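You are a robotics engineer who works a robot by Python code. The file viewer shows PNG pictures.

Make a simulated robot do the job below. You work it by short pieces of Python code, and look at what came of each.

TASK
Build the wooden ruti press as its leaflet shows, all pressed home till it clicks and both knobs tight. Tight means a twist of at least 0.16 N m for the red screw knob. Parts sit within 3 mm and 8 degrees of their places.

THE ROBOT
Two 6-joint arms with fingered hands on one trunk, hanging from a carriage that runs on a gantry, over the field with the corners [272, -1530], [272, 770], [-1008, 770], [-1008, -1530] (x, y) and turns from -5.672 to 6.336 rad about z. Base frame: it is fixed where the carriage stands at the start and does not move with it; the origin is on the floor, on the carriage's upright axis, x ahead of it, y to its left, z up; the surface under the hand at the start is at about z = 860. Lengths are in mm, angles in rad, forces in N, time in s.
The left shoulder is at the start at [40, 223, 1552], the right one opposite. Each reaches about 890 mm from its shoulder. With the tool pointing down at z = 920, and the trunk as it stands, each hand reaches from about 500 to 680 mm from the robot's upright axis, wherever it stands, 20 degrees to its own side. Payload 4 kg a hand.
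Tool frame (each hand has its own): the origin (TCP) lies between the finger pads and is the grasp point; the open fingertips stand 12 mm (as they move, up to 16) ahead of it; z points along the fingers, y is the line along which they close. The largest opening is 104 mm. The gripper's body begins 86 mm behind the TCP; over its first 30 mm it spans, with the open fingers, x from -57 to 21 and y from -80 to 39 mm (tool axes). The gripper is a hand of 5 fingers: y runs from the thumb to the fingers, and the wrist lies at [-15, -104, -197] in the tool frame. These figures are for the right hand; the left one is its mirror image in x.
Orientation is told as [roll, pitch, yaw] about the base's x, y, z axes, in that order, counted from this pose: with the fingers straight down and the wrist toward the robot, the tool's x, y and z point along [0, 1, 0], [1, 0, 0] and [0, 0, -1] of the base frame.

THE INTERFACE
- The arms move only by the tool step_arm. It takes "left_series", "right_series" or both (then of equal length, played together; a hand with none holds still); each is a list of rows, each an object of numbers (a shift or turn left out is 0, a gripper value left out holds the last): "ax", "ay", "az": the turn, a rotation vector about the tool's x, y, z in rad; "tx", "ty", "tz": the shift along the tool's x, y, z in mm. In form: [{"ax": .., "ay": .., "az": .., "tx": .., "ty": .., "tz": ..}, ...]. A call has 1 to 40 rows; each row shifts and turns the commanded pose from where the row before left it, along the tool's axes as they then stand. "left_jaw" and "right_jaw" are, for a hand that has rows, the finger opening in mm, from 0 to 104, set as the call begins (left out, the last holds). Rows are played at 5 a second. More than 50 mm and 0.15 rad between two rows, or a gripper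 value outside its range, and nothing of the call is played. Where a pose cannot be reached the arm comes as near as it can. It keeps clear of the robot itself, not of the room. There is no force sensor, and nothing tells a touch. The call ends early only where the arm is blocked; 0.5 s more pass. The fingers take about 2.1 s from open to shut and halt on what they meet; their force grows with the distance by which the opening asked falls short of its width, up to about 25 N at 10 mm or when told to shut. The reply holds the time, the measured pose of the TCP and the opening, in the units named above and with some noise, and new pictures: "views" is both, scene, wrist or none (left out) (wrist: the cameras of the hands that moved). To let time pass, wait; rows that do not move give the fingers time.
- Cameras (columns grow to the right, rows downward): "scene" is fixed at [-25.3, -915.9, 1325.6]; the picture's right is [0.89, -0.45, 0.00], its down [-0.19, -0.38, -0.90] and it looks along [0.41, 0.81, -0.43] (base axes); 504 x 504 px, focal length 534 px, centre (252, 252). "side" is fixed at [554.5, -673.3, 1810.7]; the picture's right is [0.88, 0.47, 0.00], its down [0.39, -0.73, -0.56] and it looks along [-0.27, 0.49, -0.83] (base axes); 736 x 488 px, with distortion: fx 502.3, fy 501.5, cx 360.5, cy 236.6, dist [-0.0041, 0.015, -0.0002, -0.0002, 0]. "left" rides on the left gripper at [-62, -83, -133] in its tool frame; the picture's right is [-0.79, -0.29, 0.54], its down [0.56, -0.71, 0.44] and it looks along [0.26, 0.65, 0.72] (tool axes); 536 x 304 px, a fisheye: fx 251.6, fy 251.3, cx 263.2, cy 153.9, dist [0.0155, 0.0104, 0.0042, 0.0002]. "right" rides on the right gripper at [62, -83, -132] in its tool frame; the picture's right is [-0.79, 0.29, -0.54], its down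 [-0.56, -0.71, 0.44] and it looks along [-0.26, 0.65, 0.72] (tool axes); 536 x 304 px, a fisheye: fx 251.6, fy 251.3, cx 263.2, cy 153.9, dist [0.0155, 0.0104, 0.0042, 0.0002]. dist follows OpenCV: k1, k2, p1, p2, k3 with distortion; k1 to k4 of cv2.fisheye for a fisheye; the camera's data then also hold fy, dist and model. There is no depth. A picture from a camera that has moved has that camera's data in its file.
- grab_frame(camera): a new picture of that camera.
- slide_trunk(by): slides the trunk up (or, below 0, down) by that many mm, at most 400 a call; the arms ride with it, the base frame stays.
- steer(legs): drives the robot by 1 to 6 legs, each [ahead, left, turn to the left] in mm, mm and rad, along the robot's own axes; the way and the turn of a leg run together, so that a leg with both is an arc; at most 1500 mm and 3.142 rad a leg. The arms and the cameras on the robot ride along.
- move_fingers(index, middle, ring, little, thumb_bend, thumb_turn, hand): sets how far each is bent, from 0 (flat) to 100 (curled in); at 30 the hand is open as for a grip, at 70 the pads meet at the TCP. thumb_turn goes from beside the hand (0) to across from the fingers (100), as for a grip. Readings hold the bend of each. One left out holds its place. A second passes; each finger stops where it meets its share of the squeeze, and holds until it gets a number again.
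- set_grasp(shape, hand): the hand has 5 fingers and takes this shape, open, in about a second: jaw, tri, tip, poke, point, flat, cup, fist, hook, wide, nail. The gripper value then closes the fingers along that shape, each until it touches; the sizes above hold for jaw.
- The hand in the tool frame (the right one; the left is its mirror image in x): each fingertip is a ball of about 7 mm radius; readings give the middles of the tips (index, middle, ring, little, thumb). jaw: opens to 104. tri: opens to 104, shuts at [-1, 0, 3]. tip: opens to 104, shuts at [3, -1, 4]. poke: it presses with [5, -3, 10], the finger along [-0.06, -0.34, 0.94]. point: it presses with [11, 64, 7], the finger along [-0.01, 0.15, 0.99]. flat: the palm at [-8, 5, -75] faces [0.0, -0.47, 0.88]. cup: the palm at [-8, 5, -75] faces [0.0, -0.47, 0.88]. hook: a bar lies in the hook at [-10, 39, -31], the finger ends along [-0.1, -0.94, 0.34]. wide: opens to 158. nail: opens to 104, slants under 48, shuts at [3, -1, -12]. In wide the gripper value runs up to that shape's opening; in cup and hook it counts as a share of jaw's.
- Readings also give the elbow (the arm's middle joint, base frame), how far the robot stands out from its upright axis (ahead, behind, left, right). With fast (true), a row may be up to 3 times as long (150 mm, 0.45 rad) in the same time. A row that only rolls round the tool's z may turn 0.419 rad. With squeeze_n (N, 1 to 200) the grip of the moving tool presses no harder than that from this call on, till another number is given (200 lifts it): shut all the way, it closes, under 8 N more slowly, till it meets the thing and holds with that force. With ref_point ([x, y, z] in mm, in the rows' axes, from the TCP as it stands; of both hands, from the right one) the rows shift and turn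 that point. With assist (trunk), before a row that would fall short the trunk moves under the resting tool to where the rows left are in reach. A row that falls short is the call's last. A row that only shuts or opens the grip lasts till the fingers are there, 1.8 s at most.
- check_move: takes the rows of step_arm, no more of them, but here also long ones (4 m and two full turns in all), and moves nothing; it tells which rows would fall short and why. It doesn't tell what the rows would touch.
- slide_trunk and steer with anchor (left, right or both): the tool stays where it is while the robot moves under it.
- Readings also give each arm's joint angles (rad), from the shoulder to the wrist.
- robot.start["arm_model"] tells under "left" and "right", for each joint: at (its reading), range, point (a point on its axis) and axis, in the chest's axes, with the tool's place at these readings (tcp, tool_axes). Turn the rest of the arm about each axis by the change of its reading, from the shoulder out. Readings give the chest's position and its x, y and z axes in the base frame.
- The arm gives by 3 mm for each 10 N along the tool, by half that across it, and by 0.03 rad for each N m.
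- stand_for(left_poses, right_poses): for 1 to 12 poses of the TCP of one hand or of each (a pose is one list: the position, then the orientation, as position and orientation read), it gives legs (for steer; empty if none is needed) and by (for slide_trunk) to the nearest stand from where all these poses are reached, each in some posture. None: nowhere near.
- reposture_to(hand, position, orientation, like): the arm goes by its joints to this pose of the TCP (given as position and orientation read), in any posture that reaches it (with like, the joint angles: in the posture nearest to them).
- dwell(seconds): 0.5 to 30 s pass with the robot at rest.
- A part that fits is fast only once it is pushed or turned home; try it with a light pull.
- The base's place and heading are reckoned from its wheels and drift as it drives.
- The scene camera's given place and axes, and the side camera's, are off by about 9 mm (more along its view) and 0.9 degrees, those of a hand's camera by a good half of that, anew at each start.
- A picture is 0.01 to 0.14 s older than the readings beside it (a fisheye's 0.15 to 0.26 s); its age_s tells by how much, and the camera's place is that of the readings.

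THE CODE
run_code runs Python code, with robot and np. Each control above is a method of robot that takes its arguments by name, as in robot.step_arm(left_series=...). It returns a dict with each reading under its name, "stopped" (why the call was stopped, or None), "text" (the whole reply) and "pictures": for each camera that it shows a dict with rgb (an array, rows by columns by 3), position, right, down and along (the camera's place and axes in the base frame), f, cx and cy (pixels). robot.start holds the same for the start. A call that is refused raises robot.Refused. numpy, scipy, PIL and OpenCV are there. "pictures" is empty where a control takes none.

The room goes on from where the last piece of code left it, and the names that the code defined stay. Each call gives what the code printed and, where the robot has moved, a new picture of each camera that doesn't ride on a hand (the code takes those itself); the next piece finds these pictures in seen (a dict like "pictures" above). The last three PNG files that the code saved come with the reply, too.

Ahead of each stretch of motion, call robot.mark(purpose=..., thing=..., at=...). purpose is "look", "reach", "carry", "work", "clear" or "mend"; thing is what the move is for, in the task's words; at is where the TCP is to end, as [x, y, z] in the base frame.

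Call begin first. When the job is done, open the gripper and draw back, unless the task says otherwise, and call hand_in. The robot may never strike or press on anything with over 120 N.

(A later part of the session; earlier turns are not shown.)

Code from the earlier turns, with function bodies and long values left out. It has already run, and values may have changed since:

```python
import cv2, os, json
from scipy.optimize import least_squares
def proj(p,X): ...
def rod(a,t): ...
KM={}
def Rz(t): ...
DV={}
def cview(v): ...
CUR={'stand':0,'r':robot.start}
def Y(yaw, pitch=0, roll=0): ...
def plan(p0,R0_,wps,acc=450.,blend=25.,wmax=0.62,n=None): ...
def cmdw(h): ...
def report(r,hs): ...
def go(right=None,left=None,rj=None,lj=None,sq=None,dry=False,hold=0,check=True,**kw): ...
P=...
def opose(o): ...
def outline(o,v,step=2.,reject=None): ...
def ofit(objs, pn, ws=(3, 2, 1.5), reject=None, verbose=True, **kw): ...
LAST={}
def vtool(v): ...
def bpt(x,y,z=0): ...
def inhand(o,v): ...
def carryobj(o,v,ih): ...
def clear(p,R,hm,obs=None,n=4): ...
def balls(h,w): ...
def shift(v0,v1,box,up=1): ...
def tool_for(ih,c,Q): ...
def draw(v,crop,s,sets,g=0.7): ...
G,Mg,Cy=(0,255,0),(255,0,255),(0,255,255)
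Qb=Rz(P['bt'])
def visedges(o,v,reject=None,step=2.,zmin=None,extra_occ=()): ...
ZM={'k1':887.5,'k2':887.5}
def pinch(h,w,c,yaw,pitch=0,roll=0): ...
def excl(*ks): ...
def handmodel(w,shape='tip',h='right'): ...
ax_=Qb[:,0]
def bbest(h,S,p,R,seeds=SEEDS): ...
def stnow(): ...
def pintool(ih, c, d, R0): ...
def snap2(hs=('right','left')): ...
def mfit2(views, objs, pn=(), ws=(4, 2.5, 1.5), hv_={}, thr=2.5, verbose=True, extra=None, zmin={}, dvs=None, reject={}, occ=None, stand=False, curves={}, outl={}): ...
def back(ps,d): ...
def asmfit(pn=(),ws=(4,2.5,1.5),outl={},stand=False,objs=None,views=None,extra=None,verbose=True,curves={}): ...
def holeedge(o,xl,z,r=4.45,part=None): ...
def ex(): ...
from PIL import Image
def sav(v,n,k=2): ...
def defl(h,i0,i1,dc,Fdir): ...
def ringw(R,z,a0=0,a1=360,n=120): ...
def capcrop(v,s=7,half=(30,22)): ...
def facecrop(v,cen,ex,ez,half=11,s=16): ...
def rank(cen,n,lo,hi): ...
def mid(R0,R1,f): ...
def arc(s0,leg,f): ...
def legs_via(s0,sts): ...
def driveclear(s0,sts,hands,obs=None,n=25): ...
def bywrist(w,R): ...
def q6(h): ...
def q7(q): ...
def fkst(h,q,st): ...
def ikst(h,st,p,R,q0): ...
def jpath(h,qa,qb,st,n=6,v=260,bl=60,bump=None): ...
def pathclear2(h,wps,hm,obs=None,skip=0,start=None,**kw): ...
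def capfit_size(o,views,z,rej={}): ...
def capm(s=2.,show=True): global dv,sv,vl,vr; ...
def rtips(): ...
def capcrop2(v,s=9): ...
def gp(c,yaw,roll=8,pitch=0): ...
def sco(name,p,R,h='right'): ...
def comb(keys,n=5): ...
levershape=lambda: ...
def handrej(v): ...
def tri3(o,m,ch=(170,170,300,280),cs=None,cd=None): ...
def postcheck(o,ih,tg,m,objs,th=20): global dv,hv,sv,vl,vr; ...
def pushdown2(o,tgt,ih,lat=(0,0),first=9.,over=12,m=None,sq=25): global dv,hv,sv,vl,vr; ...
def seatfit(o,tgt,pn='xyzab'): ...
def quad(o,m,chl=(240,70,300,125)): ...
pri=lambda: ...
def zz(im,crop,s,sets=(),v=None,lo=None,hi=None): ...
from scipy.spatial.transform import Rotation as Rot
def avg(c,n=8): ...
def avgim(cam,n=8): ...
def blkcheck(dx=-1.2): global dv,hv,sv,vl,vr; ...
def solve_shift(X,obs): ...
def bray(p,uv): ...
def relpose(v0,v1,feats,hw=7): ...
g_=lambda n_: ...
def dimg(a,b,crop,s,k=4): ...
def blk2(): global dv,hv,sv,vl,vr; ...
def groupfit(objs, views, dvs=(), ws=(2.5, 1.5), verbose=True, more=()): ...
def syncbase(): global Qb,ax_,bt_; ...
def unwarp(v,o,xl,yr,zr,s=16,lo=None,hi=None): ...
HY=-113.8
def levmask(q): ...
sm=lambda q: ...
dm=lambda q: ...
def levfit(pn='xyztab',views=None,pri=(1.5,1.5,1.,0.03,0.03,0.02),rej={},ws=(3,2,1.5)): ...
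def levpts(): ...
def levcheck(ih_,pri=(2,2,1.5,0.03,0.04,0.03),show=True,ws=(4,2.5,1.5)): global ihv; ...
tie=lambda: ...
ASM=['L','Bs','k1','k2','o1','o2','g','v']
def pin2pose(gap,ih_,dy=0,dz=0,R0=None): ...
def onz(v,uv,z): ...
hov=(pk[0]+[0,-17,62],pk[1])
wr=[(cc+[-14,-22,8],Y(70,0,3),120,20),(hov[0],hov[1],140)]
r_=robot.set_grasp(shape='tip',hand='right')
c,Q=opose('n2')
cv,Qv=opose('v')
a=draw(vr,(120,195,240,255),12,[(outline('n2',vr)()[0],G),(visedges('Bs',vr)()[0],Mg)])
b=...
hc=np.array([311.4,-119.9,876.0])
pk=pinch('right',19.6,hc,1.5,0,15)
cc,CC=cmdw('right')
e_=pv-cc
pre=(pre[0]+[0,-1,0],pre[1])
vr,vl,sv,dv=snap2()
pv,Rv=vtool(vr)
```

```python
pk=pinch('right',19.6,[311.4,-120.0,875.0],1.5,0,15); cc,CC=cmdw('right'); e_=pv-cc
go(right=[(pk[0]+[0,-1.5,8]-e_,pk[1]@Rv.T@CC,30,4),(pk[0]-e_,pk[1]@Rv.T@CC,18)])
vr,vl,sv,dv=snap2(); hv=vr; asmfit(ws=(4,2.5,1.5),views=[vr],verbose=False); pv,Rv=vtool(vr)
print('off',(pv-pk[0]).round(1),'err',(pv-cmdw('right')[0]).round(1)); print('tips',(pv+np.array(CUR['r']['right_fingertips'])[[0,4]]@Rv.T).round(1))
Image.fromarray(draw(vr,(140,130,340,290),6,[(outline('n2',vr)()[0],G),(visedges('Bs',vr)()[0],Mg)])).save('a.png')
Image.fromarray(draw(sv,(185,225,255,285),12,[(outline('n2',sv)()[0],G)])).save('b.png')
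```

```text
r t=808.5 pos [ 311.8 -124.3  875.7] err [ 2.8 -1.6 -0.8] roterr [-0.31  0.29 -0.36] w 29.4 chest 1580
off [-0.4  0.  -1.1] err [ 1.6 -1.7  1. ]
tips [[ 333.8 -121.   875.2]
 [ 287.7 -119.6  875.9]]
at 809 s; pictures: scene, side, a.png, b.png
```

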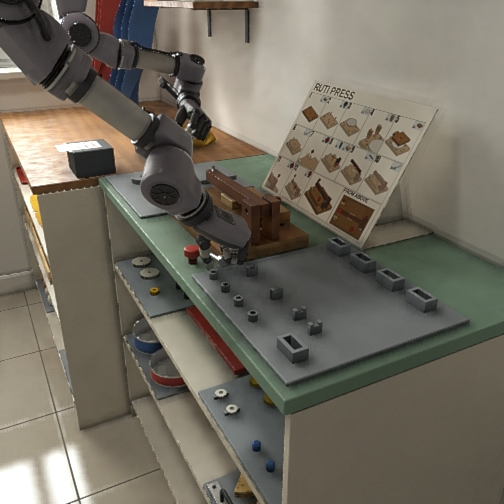

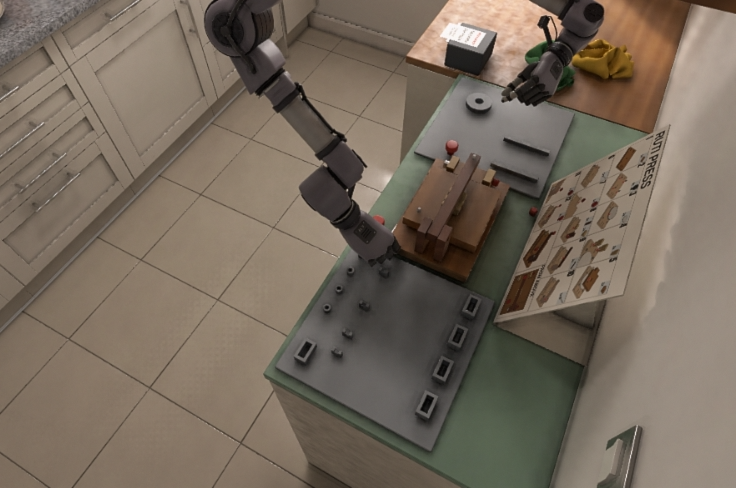

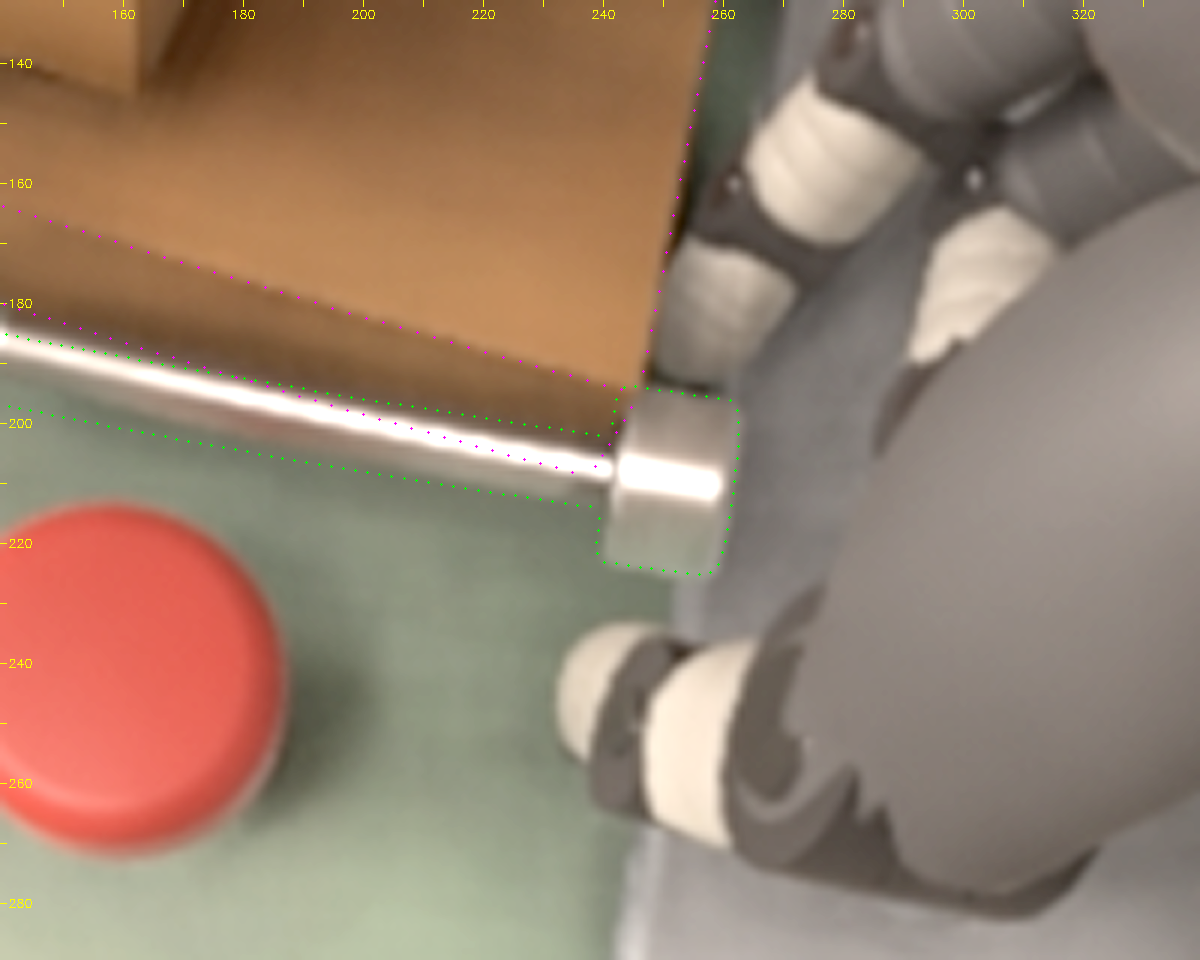

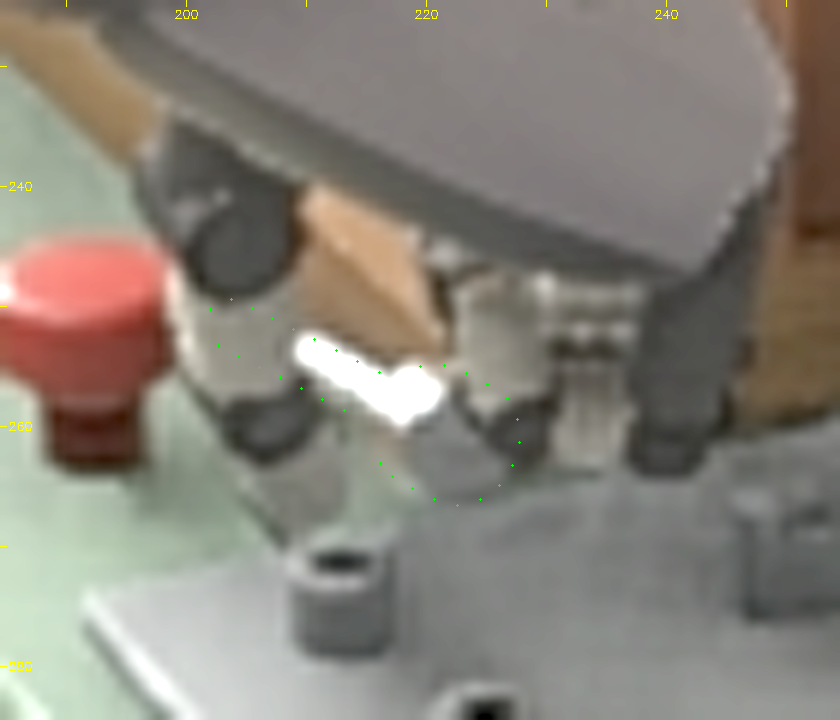

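```python
cc,CC=cmdw('right'); v0=vr
go(right=[(cc+[0,0,1.5],CC,5)],rj=0,sq=20,hold=5)
print(CUR['r']['right_fingertips'])
vr,vl,sv,dv=snap2(); hv=vr; asmfit(ws=(3,2,1.5),views=[vr],verbose=False); vG=vr
Image.fromarray(draw(vr,(120,130,320,270),6,[(outline('n2',vr)()[0],G)])).save('a.png')
w_=CUR['r']['right_gripper_width']; print(w_)
```

```text
r t=810.9 pos [ 309.6 -122.3  877.7] err [ 0.6  0.4 -0.3] roterr [-0.31  0.29 -0.47] w 13.8 chest 1580
[[7.4, 11.7, 2.6], [-10.4, -1.7, -59.0], [-26.8, -4.3, -66.0], [-43.9, -7.3, -69.8], [-1.6, -13.5, 1.9]]
13.8
at 811 s; pictures: scene, side, a.png
```

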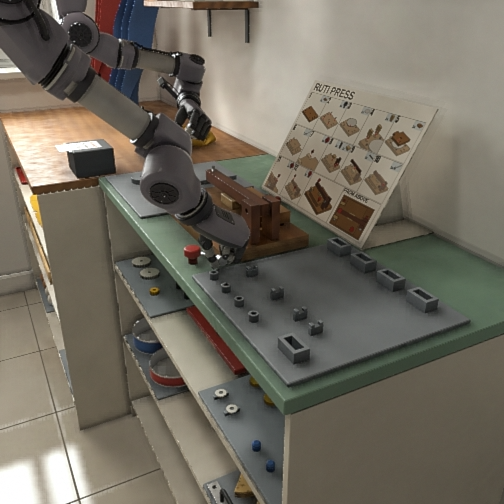

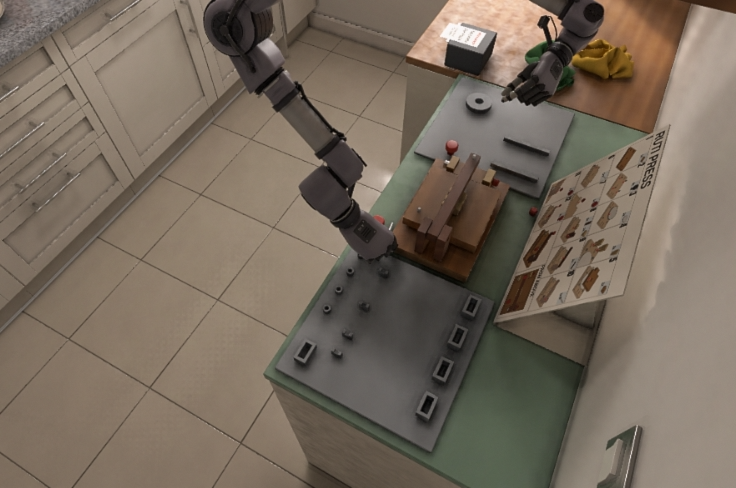

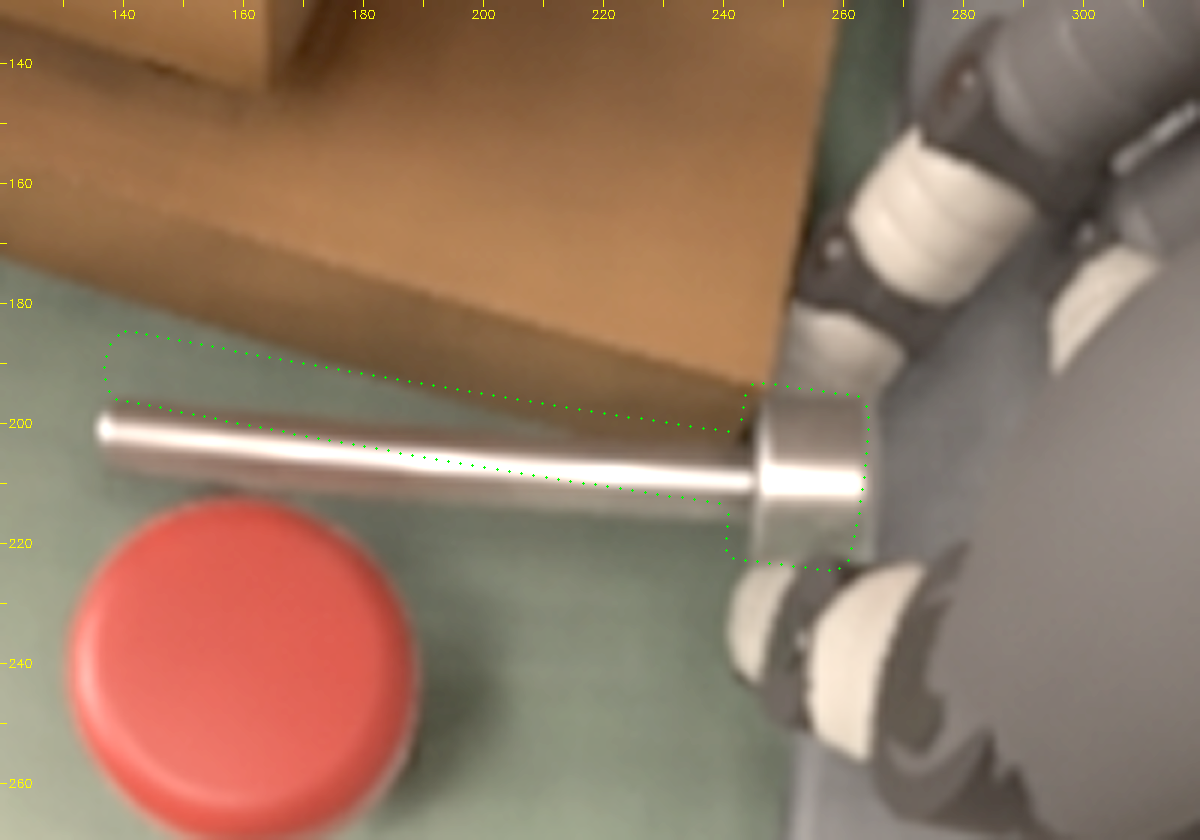

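```python
cc,CC=cmdw('right')
go(right=[(cc+[0,-1,10],CC,25,3),(cc+[1,-3,36],CC,50)])
vr,vl,sv,dv=snap2(); hv=vr; asmfit(ws=(4,2.5,1.5),views=[vr],verbose=False)
print('tip shift',shift(vG,vr,(130,192,160,210)),'head',shift(vG,vr,(244,198,266,222)))
Image.fromarray(draw(vr,(120,130,320,290),6,[])).save('a.png')
Image.fromarray(draw(sv,(175,210,255,280),11,[])).save('b.png')
```

```text
r t=812.5 pos [ 311.2 -126.5  914.2] err [ 1.2 -0.8  0.2] roterr [-0.24  0.04 -0.01] w 13.8 chest 1580
tip shift [20.99 -0.72  0.79  6.58] head [-1.34 -0.74  0.92 -4.  ]
at 812 s; pictures: scene, side, a.png, b.png
```

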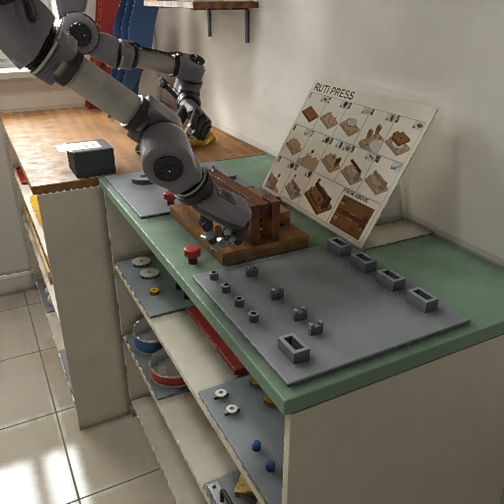

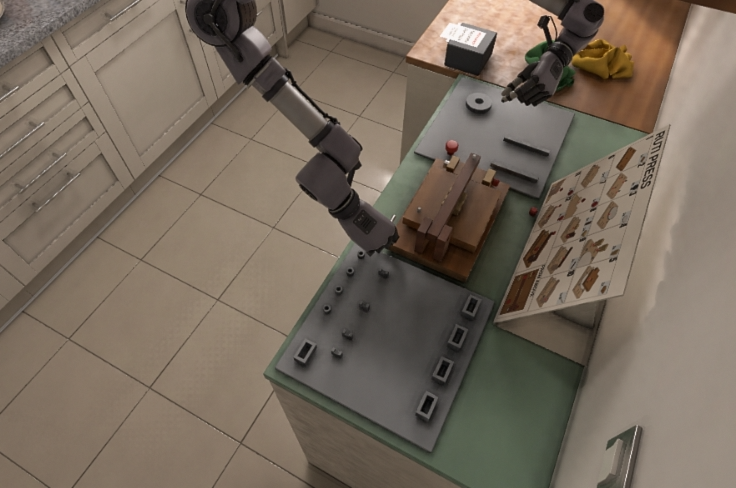

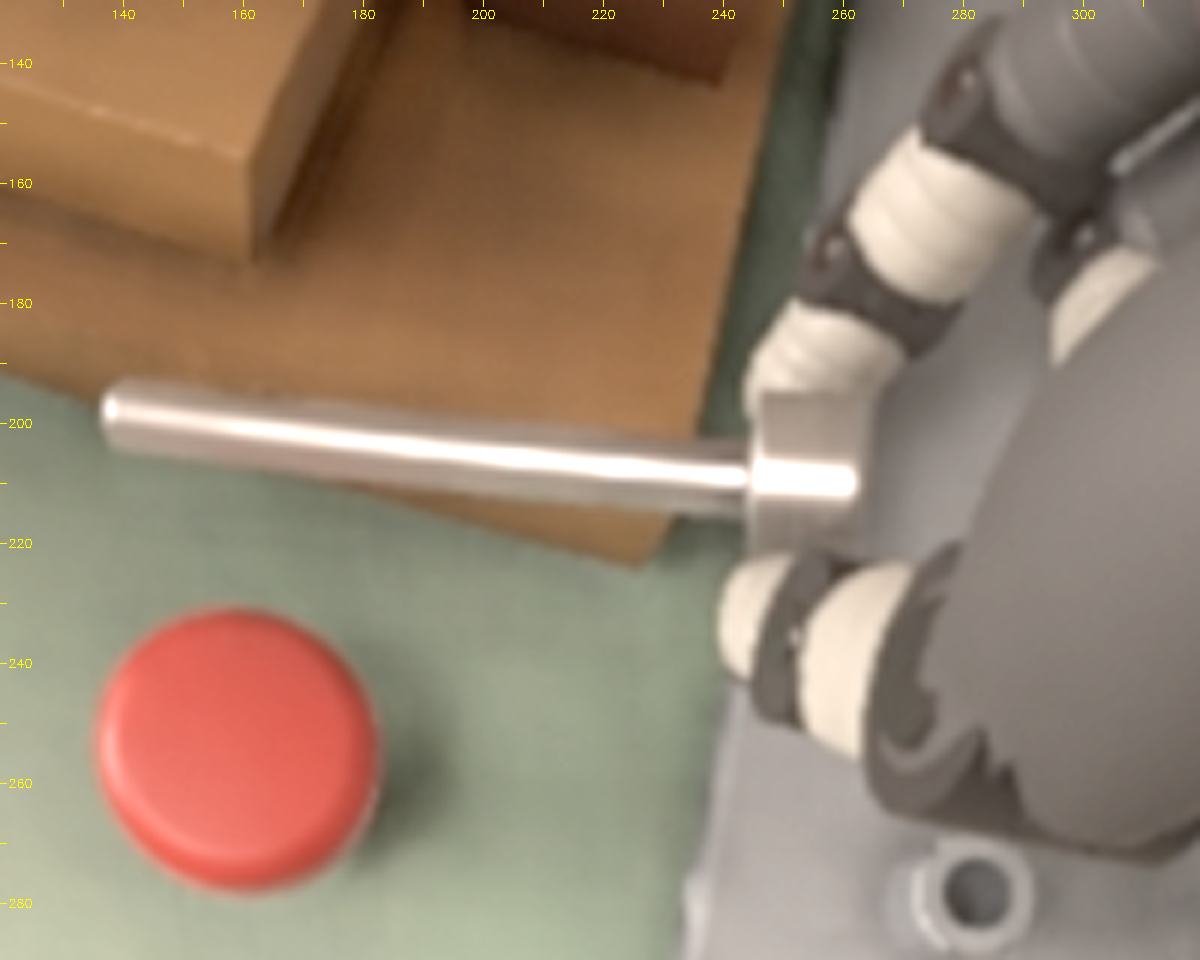

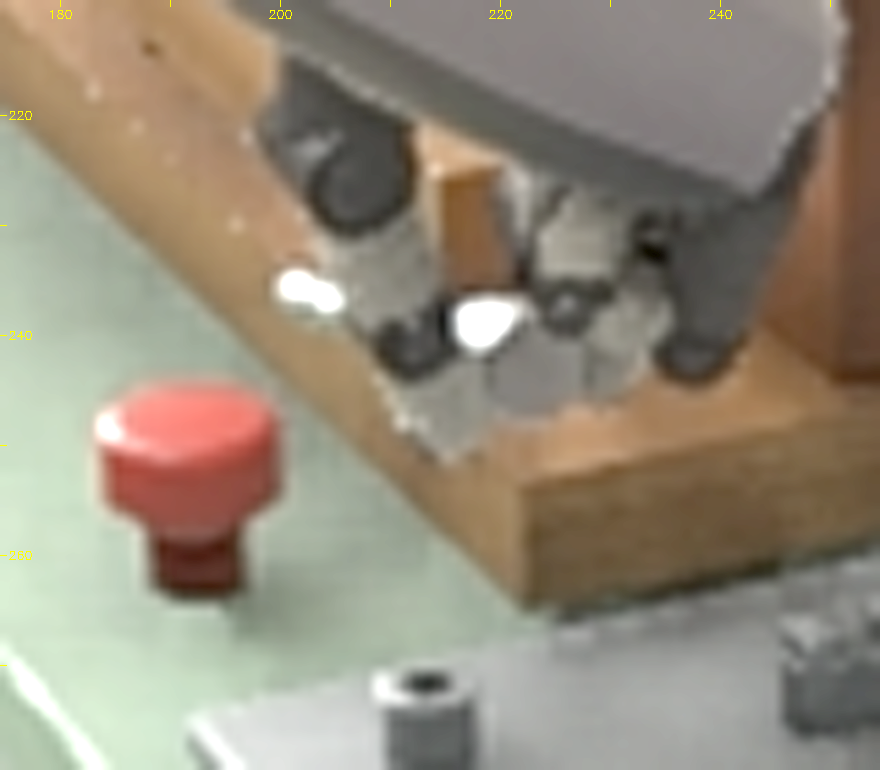

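```python
pv,Rv=vtool(vr)
def pinfit2(views,rej,ws=(4,2.5,1.5),extra=None,verbose=True):
    ofit({'n2':views},['n2.'+k for k in 'xyztb'],ws=ws,reject=rej,extra=extra,verbose=verbose)
    c,Q=opose('n2'); p,R=vtool(vr); print('in tool: head centre',((c-6.6*Q[:,0]-p)@R).round(1),'tip',((c+72*Q[:,0]-p)@R).round(1)); return inhand('n2',vr)
hd=onz(vr,(253.5,209.5),914); tp=onz(vr,(138,198.5),901); d=(tp-hd)/np.linalg.norm(tp-hd); sh=hd+6.6*d; print(hd,tp,np.linalg.norm(tp-hd))
P.update({'n2.x':sh[0],'n2.y':sh[1],'n2.z':sh[2],'n2.t':np.arctan2(d[1],d[0]),'n2.a':0.,'n2.b':-np.arcsin(d[2])})
rjh=lambda q:q[0]>240 and q[1]>219
ihq=pinfit2([vr,sv,dv],{vr:rjh,sv:lambda q:205.5<q[0]<219,dv:lambda q:q[1]>229},ws=(3,2,1.5))
print(opose('n2'),CUR['r']['right_fingertips'])
a=draw(vr,(120,170,300,240),8,[(outline('n2',vr)()[0],G)]); b=draw(sv,(190,220,250,260),12,[(outline('n2',sv)()[0],G)]); d_=draw(dv,(365,205,425,245),12,[(outline('n2',dv)()[0],G)])
Image.fromarray(np.vstack([a,np.hstack([b,d_])])).save('a.png')
```

```text
[ 311.851 -121.374  914.   ] [300.862 -46.293 901.   ] 76.98703497927673
n 147 med px 0.20 n2.x=310.1(0.17) n2.y=-114.8(0.11) n2.z=913.9(0.34) n2.t=1.68(0.0031) n2.b=0.245(0.0061)
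{'n2@R297': 117, 'n2@S297': 16, 'n2@D297': 9}
in tool: head centre [ 5.4 -1.9 -1.8] tip [ 71.4 -21.3  36.3]
(array([ 310.056, -114.751,  913.913]), array([[-0.102, -0.994, -0.026],
       [ 0.965, -0.105,  0.241],
       [-0.243,  0.   ,  0.97 ]])) [[7.4, 11.7, 2.6], [-10.4, -1.7, -59.0], [-26.8, -4.3, -66.0], [-43.3, -7.3, -70.4], [-1.0, -14.0, 2.2]]
at 812 s; pictures: a.png
```

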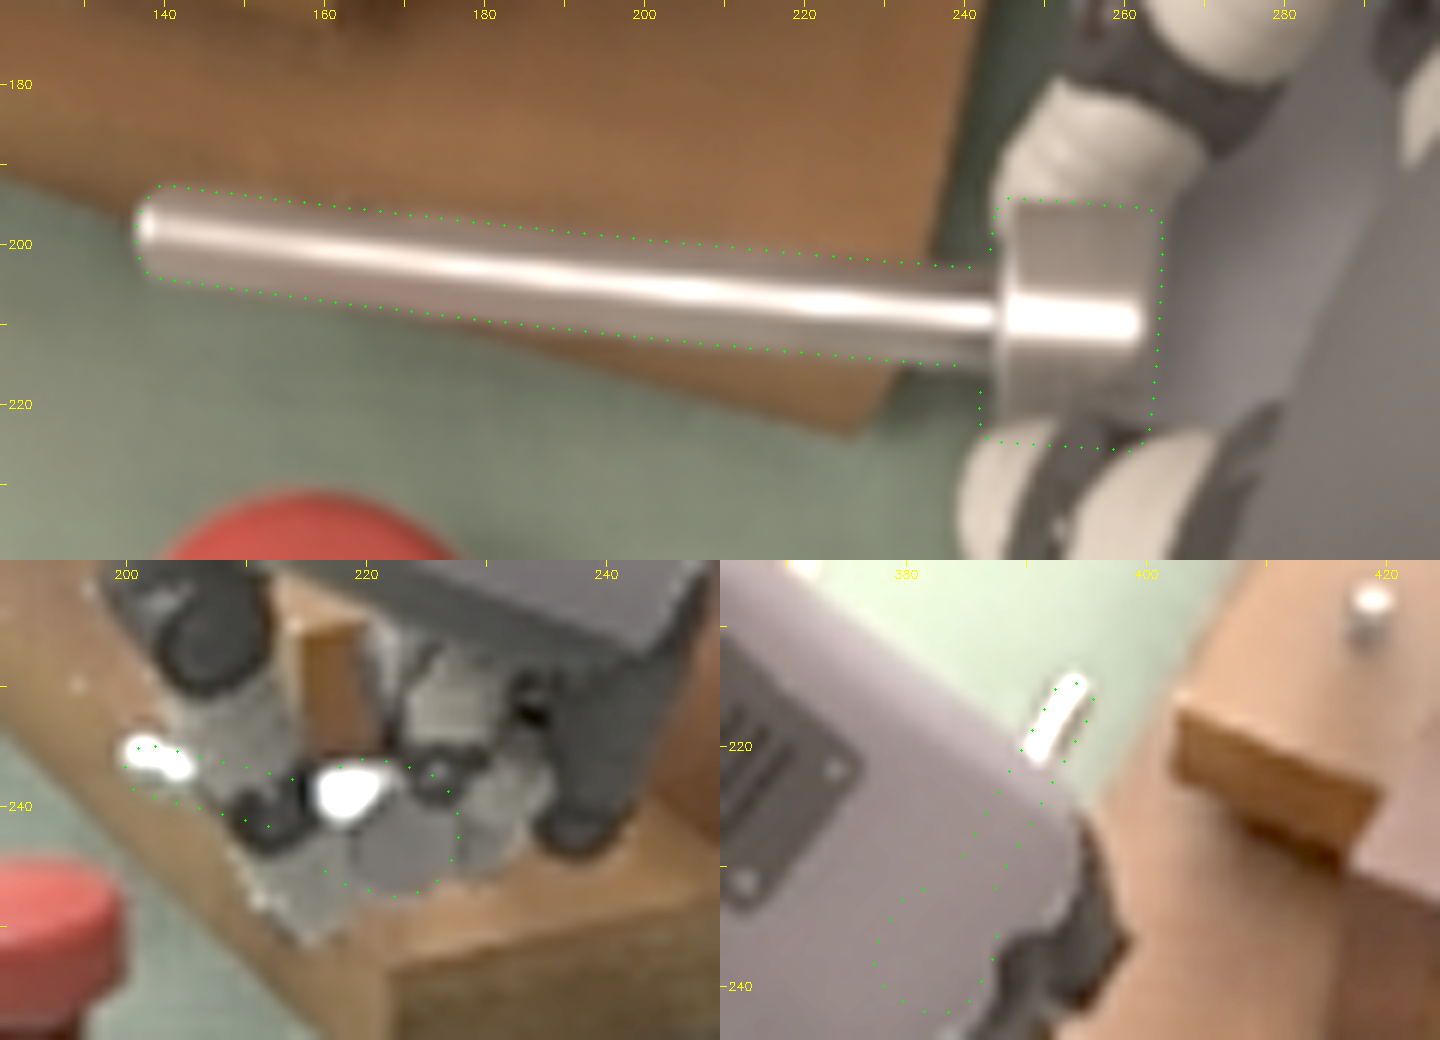

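```python
c,Q=opose('n2'); pv,Rv=vtool(vr); cc,CC=cmdw('right'); vG=vr
Qlev=Rz(P['n2.t']); R1=Qlev@ihq[1].T                     # tool turn that levels the pin
Rfeed=Qb@ihq[1].T; Rfeed=rod(ax_,np.radians(-4))@Rfeed       # a small twist about the pin's own axis helps the reach
def feed(gap,ih_,dy=0,dz=0,R0=None): return pintool(ih_,bpt(-31-gap-P['nL2'],-115+dy,64+dz),ax_,Rfeed if R0 is None else R0)
S0=np.array([stnow()],float)
for tw in (-12,-6,0,6,12):
    R_=rod(ax_,np.radians(tw))@Qb@ihq[1].T; print(tw,[bbest('right',S0,*feed(g_,ihq,R0=R_))[0].round(2) for g_ in (10,-71)],clear(*feed(-70,ihq,R0=R_),handmodel(14,'tip'),excl('pin2'),n=2))
```

```text
-12 [array([0.05]), array([0.1])] {'o1': -0.9, 'lever': 18.5}
-6 [array([0.14]), array([0.11])] {'o1': -0.9, 'lever': 18.5}
0 [array([0.16]), array([0.13])] {'o1': -0.9, 'lever': 18.5}
6 [array([0.19]), array([0.16])] {'o1': -0.9, 'lever': 18.5}
12 [array([0.22]), array([0.2])] {'o1': -0.9, 'lever': 18.5}
at 812 s; pictures: none, as the robot has not moved
```

```python
Rfeed=rod(ax_,np.radians(4))@Qb@ihq[1].T
pre=feed(10,ihq); e_=pv-cc; dR=Rv.T@CC
Rm=Rz(np.radians(-40))@R1
wr=[(cc+[-6,4,26],Rot.from_rotvec(0.7*Rot.from_matrix(R1@Rv.T).as_rotvec()).as_matrix()@CC,60,12),(np.array([286,-100,966.]),Rm,80,20),(pre[0]+[-6,0,6]-e_,pre[1],80,5),(pre[0]-e_,pre[1],30)]
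ss=np.linspace(-13,72,18); hmP=(np.array([ihq[0]+s*ihq[1][:,0] for s in ss]),np.where(ss<=0,10,4.))
print(pathclear2('right',wr,hmP,obs=excl('pin2'))); print(pathclear2('right',wr,handmodel(14,'tip'),obs=excl('pin2')))
robot.mark(purpose='carry',thing='short pin',at=[float(x) for x in pre[0]])
go(right=wr,wmax=0.5)
vr,vl,sv,dv=snap2(); hv=vr; sav(vr,'a.png',2); print(shift(vG,vr,(200,200,266,222)))
```

```text
{'o1': (8.0, 79), 'knobA': (9.9, 0), 'base': (13.7, 0), 'lid': (19.8, 0), 'lever': (27.3, 79)}
{'base': (18.5, 0), 'knobA': (30.9, 0), 'rounds': (36.3, 0), 'o1': (36.5, 0), 'mat': (36.7, 0)}
NOT PLAYED right hand would fall short: row 9, 10, 11, 12, 13, 14, 15, 16, 17, 18, 19, 20 (row 9: the arm can't take that pose from this posture; short by 5.0 mm and 0.087 rad; another posture of the arm reaches the last pose; with assist the robot looks for a place from which the rows are in reach)
right fingertips at the last pose, as now bent (base frame): [[290.0, -99.0, 947.0], [249.0, -82.0, 995.0], [231.0, -75.0, 994.0], [217.0, -68.0, 991.0], [288.0, -71.0, 948.0]]
Traceback (most recent call last):
  File "code494", line 8, in <module>
    go(right=wr,wmax=0.5)
    ~~^^^^^^^^^^^^^^^^^^^
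  File "code12", line 57, in go
    if not okmove(c): print('NOT PLAYED',c['text']); raise RuntimeError('check')
                                                     ^^^^^^^^^^^^^^^^^^^^^^^^^^^
RuntimeError: check
at 812 s; pictures: scene, side
```

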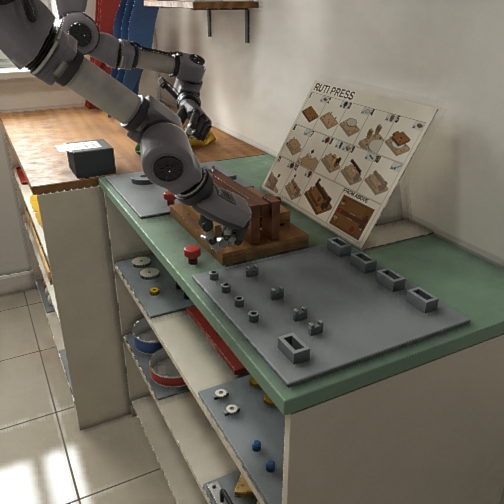

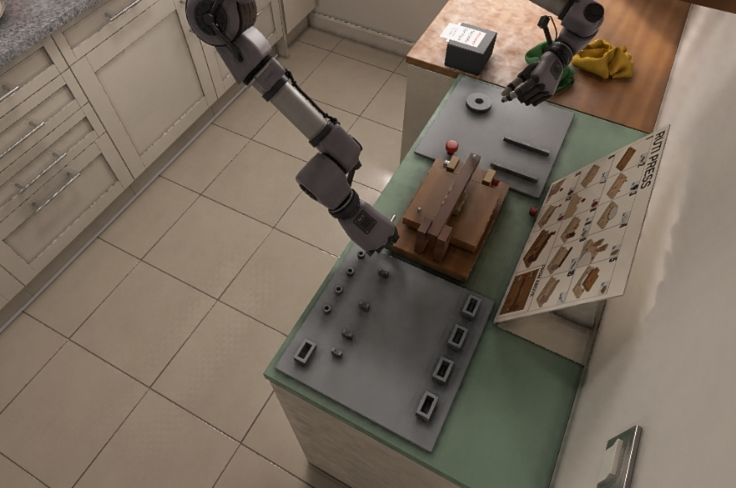

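```python
print(q6('right'),CUR['r']['right_joint angles']); print(KM['right'].keys()); print(KM['right'].get('rng',None), robot.start['arm_model']['right'] if False else '')
q=q6('right')
for i,(p_,R_) in enumerate(plan(cc,CC,wr,n=20)):
    res_=ikst('right',stnow(),p_,R_,q); print(i,res_); q=res_[0]
```

```text
[-0.764  0.489  1.66   0.885 -0.246 -0.119] [-0.764, 0.489, 0.0, 1.66, 0.885, -0.246, -0.119]
dict_keys(['at', 'ax', 'pt', 'tcp', 'R', 'rng'])
[[-1.152  2.967]
 [-0.401  2.566]
 [ 0.     0.   ]
 [ 0.035  2.513]
 [-2.862  2.862]
 [-2.007  2.007]
 [-3.002  3.002]] 
0 (array([-0.783,  0.536,  1.679,  1.022, -0.252, -0.177]), np.float64(0.01392043627291241))
1 (array([-0.806,  0.602,  1.703,  1.209, -0.264, -0.25 ]), np.float64(0.03248294805322653))
2 (array([-0.829,  0.64 ,  1.722,  1.311, -0.254, -0.262]), np.float64(0.02008365972603443))
3 (array([-0.863,  0.612,  1.748,  1.18 , -0.203, -0.078]), np.float64(0.04071378030723532))
4 (array([-0.89 ,  0.543,  1.759,  0.893, -0.153,  0.224]), np.float64(0.04712904562910788))
5 (array([-0.909,  0.469,  1.745,  0.548, -0.108,  0.578]), np.float64(0.11011656896444344))
6 (array([-0.918,  0.402,  1.658, -0.065, -0.02 ,  1.211]), np.float64(0.27040287519885736))
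7 (array([-0.937,  0.342,  1.702, -0.033, -0.09 ,  1.211]), np.float64(28.165614620824893))
8 (array([-0.948,  0.284,  1.745, -0.006, -0.142,  1.211]), np.float64(41.319204935007015))
9 (array([-0.965,  0.486,  1.556, -1.649, -0.191,  2.982]), np.float64(36.145354079245045))
10 (array([-0.961,  0.394,  1.575, -1.431, -0.241,  2.939]), np.float64(0.048357811903804566))
11 (array([-0.952,  0.312,  1.599, -1.263, -0.302,  2.775]), np.float64(0.04071700306450248))
12 (array([-0.941,  0.242,  1.621, -1.152, -0.37 ,  2.681]), np.float64(0.0335923085284099))
13 (array([-0.927,  0.181,  1.64 , -1.08 , -0.442,  2.632]), np.float64(0.020348350637746634))
14 (array([-0.91 ,  0.126,  1.655, -1.03 , -0.517,  2.612]), np.float64(0.01138596509084938))
15 (array([-0.891,  0.075,  1.667, -0.993, -0.592,  2.61 ]), np.float64(0.006597647475955412))
16 (array([-0.87 ,  0.03 ,  1.675, -0.965, -0.669,  2.621]), np.float64(0.004171295088763082))
17 (array([-0.848, -0.008,  1.68 , -0.943, -0.739,  2.639]), np.float64(0.0023512485874296195))
18 (array([-0.833, -0.014,  1.669, -0.94 , -0.751,  2.642]), np.float64(0.0630387036214469))
19 (array([-0.821, -0.014,  1.656, -0.941, -0.75 ,  2.644]), np.float64(0.028266801336355216))
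at 812 s; pictures: none, as the robot has not moved
```

```python
def mkpath(tw1,tw2):
    out=[]; c0,Q0=opose('n2'); t0=P['n2.t']; b0=P['n2.b']; h0=c0
    hF=bpt(-31-10-72,-115,64)
    for f,pos,tw,lev,v,bl in ((0.03,c0+[-5,3,24],tw1*0.7,0.75,60,12),(0.36,np.array([292,-98,964.]),tw1,1,80,20),(0.7,np.array([291,-88,962.]),tw2,1,80,15),(1,hF+[-4,0,4],4,1,60,4),(1,hF,4,1,25,1)):
        Q_=Rz(t0+(P['bt']-t0)*f)@rod([0,1,0],b0*(1-lev))@rod([1,0,0],np.radians(tw)); T_,R_=tool_for(ihq,pos,Q_); out.append((T_-e_,R_@dR,v,bl))
    return out
for tw1,tw2 in ((15,12),(22,16),(30,20),(-20,-15)):
    wr=mkpath(tw1,tw2); q=q6('right'); L_=[]
    for p_,R_ in plan(cc,CC,wr,n=30):
        q,E=ikst('right',stnow(),p_,R_,q); L_.append(np.r_[q,E])
    L_=np.array(L_); print(tw1,tw2,'maxE',L_[:,6].max().round(1),'q5',L_[:,4].max().round(2),'q1',L_[:,1].min().round(2),'step',np.abs(np.diff(L_[:,:6],axis=0)).max().round(2),L_[-1].round(2))
```

```text
15 12 maxE 0.3 q5 -0.27 q1 -0.02 step 0.13 [-0.82 -0.02  1.65 -0.95 -0.76  2.66  0.01]
22 16 maxE 0.3 q5 -0.27 q1 -0.02 step 0.12 [-0.82 -0.02  1.65 -0.95 -0.76  2.66  0.01]
30 20 maxE 0.3 q5 -0.28 q1 -0.02 step 0.13 [-0.82 -0.02  1.65 -0.95 -0.76  2.66  0.01]
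-20 -15 maxE 540.4 q5 -0.18 q1 0.5 step 0.87 [ -1.08   0.64   1.28   2.84  -0.41  -2.67 539.2 ]
at 812 s; pictures: none, as the robot has not moved
```

```python
wr=mkpath(17,13)
print(pathclear2('right',wr,hmP,obs=excl('pin2'))); print(pathclear2('right',wr,handmodel(14,'tip'),obs=excl('pin2')))
robot.mark(purpose='carry',thing='short pin',at=[float(x) for x in wr[-1][0]])
go(right=wr,wmax=0.45)
vr,vl,sv,dv=snap2(); hv=vr; sav(vr,'a.png',2); print(shift(vG,vr,(200,200,266,222)))
```

```text
{'o1': (8.0, 79), 'knobA': (9.9, 0), 'base': (13.6, 0), 'lid': (19.7, 0), 'lever': (27.4, 79)}
{'base': (18.4, 0), 'knobA': (30.8, 0), 'rounds': (36.2, 0), 'o1': (36.5, 0), 'mat': (36.6, 0)}
r t=817.6 pos [288.7 -84.7 949.5] err [4.1 0.  1. ] roterr [-0.16 -0.01  0.06] w 13.9 chest 1580
[-0.04  0.06  1.11  8.52]
at 818 s; pictures: scene, side, a.png
```

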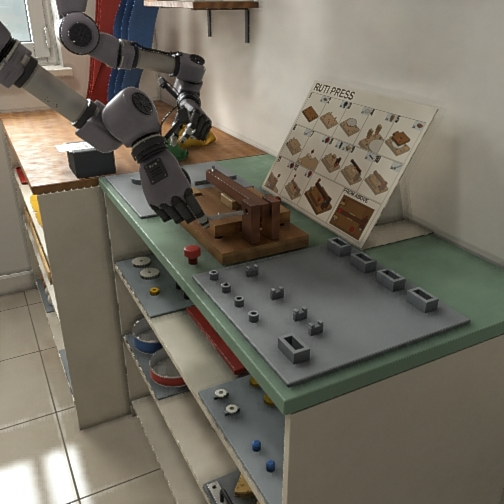

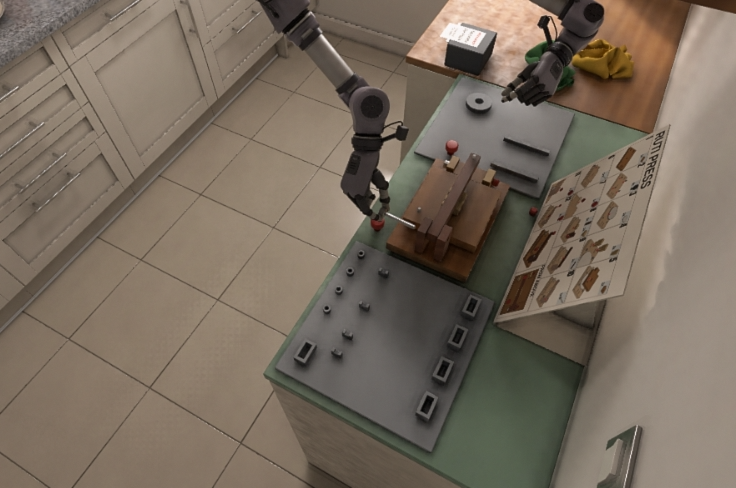

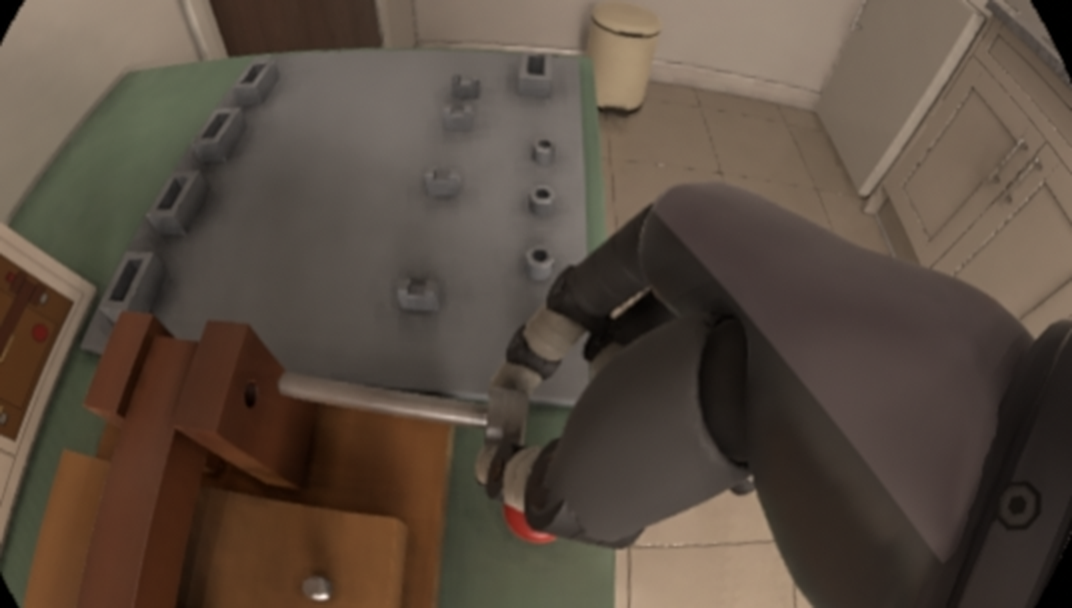

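```python
HP2=np.array([(238,215),(243,185),(252,160),(272,135),(320,95),(335,85),(540,85),(540,310),(395,310),(372,255),(330,265),(318,278),(262,278),(248,255),(236,245)],np.float32)
def rrej2(q): return cv2.pointPolygonTest(HP2,(float(q[0]),float(q[1])),True)>-1.0
def p2state(ih_,ws=(4,2.5,1.5),pv_=None,xmax=1e9,show=True,init=None):
    carryobj('n2',vr,ih_)
    def rr(q):
        if rrej2(q): return True
        U=proj(cview(vr),opose('n2')[0]+np.linspace(-13,72,30)[:,None]*opose('n2')[1][:,0]); return np.min(np.hypot(*(U-q).T))<11
    mfit2([vr],ASM,[],ws=(5,3,1.5),hv_={'right':vr,'left':vl},zmin=ZM,reject={vr:rr},curves={vr:[('hole',holeedge('o1',-8.9,64))]},verbose=False); LA=LAST[vr]
    carryobj('n2',vr,ih_)
    if init: init()
    c0,Q0=opose('n2'); h0=c0-6.6*Q0[:,0]
    ex=lambda:(opose('n2')[0]-6.6*opose('n2')[1][:,0]-h0)/1.0
    ofit({'n2':pv_ or [vr,sv,dv]},['n2.'+k for k in 'xyztb'],ws=ws,reject={vr:lambda q:q[0]>240,sv:lambda q:q[0]<RJS[0],dv:lambda q:q[0]<RJS[1]},extra=ex,verbose=True)
    c,Q=opose('n2'); p,R=vtool(vr); loc=lambda X:((X-bpt(-31,-115,64))@Qb).round(2)
    print('tip',loc(c+72*Q[:,0]),'shoulder',loc(c),'| in tool',((c-6.6*Q[:,0]-p)@R).round(1),((c+72*Q[:,0]-p)@R).round(1),'| err',(p-cmdw('right')[0]).round(1),DV[vr][:3].round(1))
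    if show:
        S_=lambda v_:[(outline('n2',v_)()[0],G),(holeedge('o1',-8.9,64)()[0],Cy),(visedges('o1',v_)()[0],Mg)]
        u=proj(cview(vr),(c+72*Q[:,0])[None])[0].astype(int)
        a=draw(vr,(90,150,270,240),8,S_(vr),g=0.6); b=draw(sv,(195,195,255,235),12,S_(sv)); d_=draw(dv,(378,198,438,238),12,S_(dv))
        Image.fromarray(np.vstack([a,np.hstack([b,d_])])).save('a.png')
    return inhand('n2',vr)
RJS=[206,387]
def ini():
    c,Q=opose('n2'); h=c-6.6*Q[:,0]; P['n2.b']+=0.07; c2,Q2=opose('n2'); n_=h+6.6*Q2[:,0]; P['n2.x'],P['n2.y'],P['n2.z']=map(float,n_)
ihq2=p2state(ihq,init=ini)
```

```text
n 121 med px 0.41 n2.x=294.9(0.65) n2.y=-81.7(0.16) n2.z=950.2(0.34) n2.t=0.00428(0.0037) n2.b=0.0105(0.0079)
{'n2@R298': 50, 'n2@S298': 33, 'n2@D298': 30}
tip [-12.14   2.87  -1.77] shoulder [-84.13   3.12  -1.02] | in tool [ 2.9 -3.7  1.7] [ 68.6 -22.8  40.5] | err [-0.4  0.3  1.4] [-2.4  0.1  0.9]
at 818 s; pictures: a.png
```

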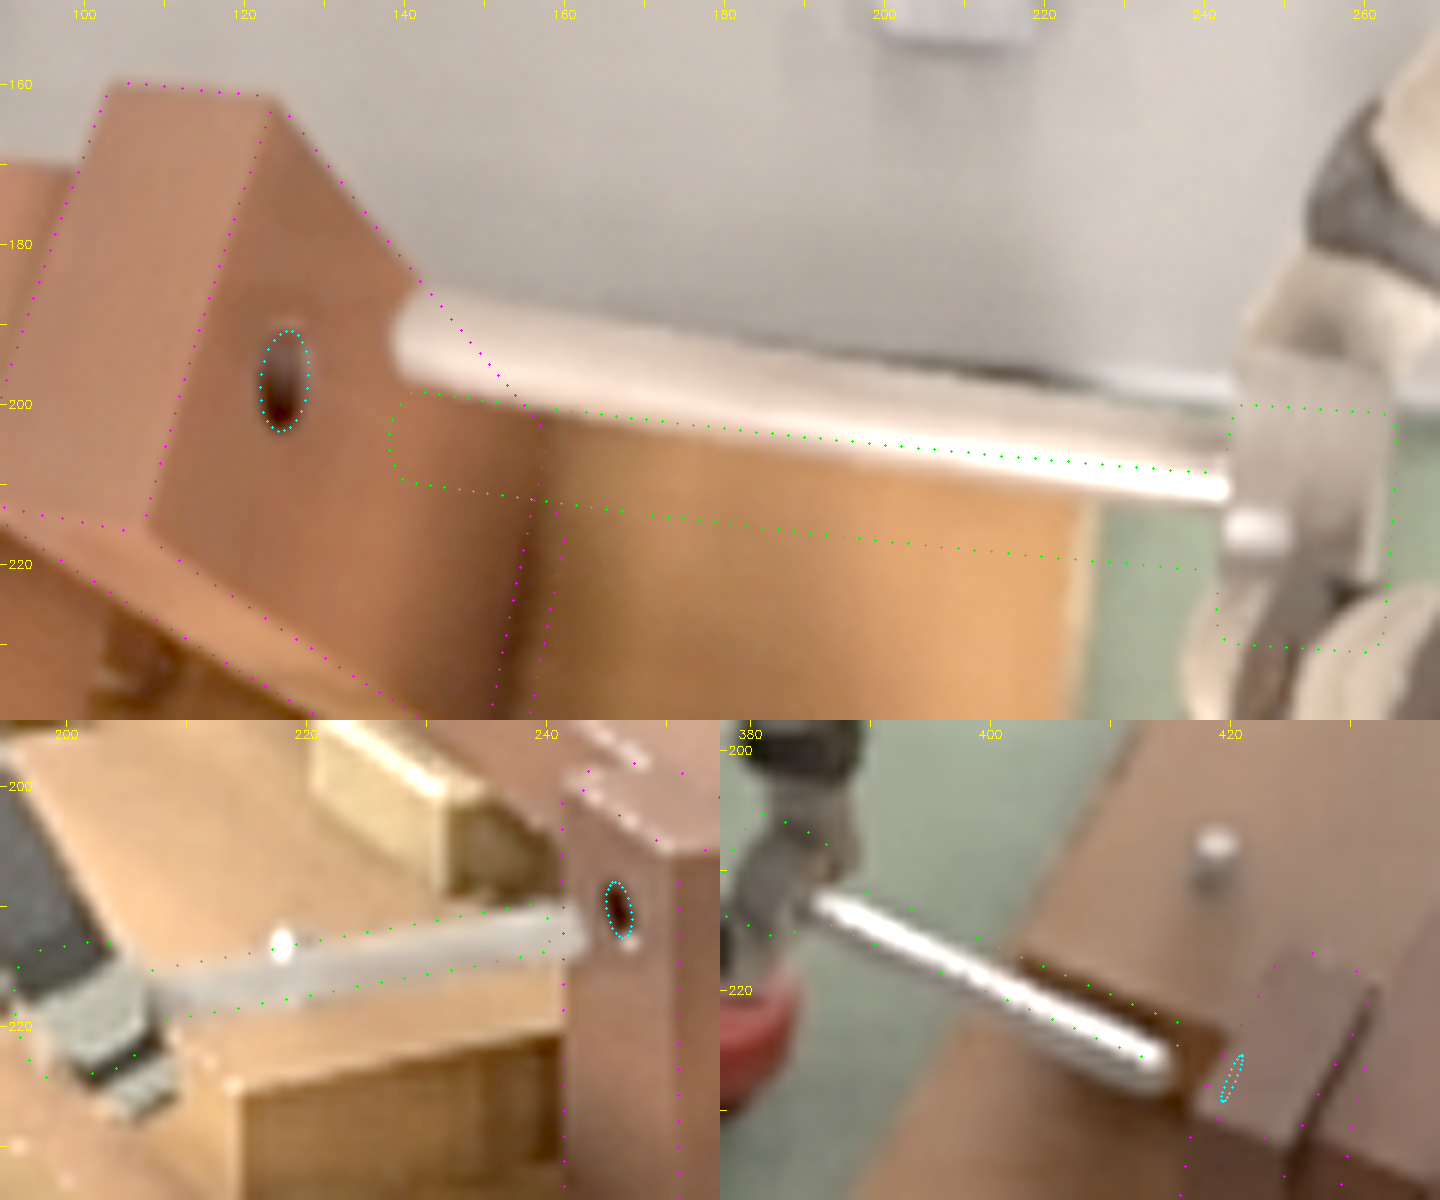

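```python
def tri_pts(obs):
    def f(X): return np.concatenate([(proj(cview(v_),X[None])[0]-u)*w_ for v_,u,w_ in obs])
    s=least_squares(f,bpt(-45,-115,64)); return s.x,s.fun.round(1)
tp,r_=tri_pts([(vr,(140.5,191.7),1),(sv,(242.3,211.8),2),(dv,(414,226.3),1.5)]); print(tp,r_)
def ini():
    c,Q=opose('n2'); h=c-6.6*Q[:,0]+[0,-1.2,0]; d=(tp-h)/np.linalg.norm(tp-h); sh=h+6.6*d
    P.update({'n2.x':sh[0],'n2.y':sh[1],'n2.z':sh[2],'n2.t':np.arctan2(d[1],d[0]),'n2.a':0.,'n2.b':-np.arcsin(d[2])})
ihq2=p2state(ihq,init=ini,ws=(2.5,1.5))
```

```text
[367.838 -89.456 952.371] [-0.1 -0.1 -0.7 -0.2  0.3  0.8]
n 175 med px 0.28 n2.x=295.6(0.21) n2.y=-86.9(0.13) n2.z=952.9(0.31) n2.t=-0.0377(0.0029) n2.b=0.0101(0.0069)
{'n2@R298': 106, 'n2@S298': 36, 'n2@D298': 25}
tip [-11.65  -5.38   0.9 ] shoulder [-83.57  -2.11   1.63] | in tool [ 6.1  0.5 -0.4] [ 72.6 -15.4  38.3] | err [-0.4  0.3  1.4] [-2.5  0.1  0.9]
at 818 s; pictures: a.png
```

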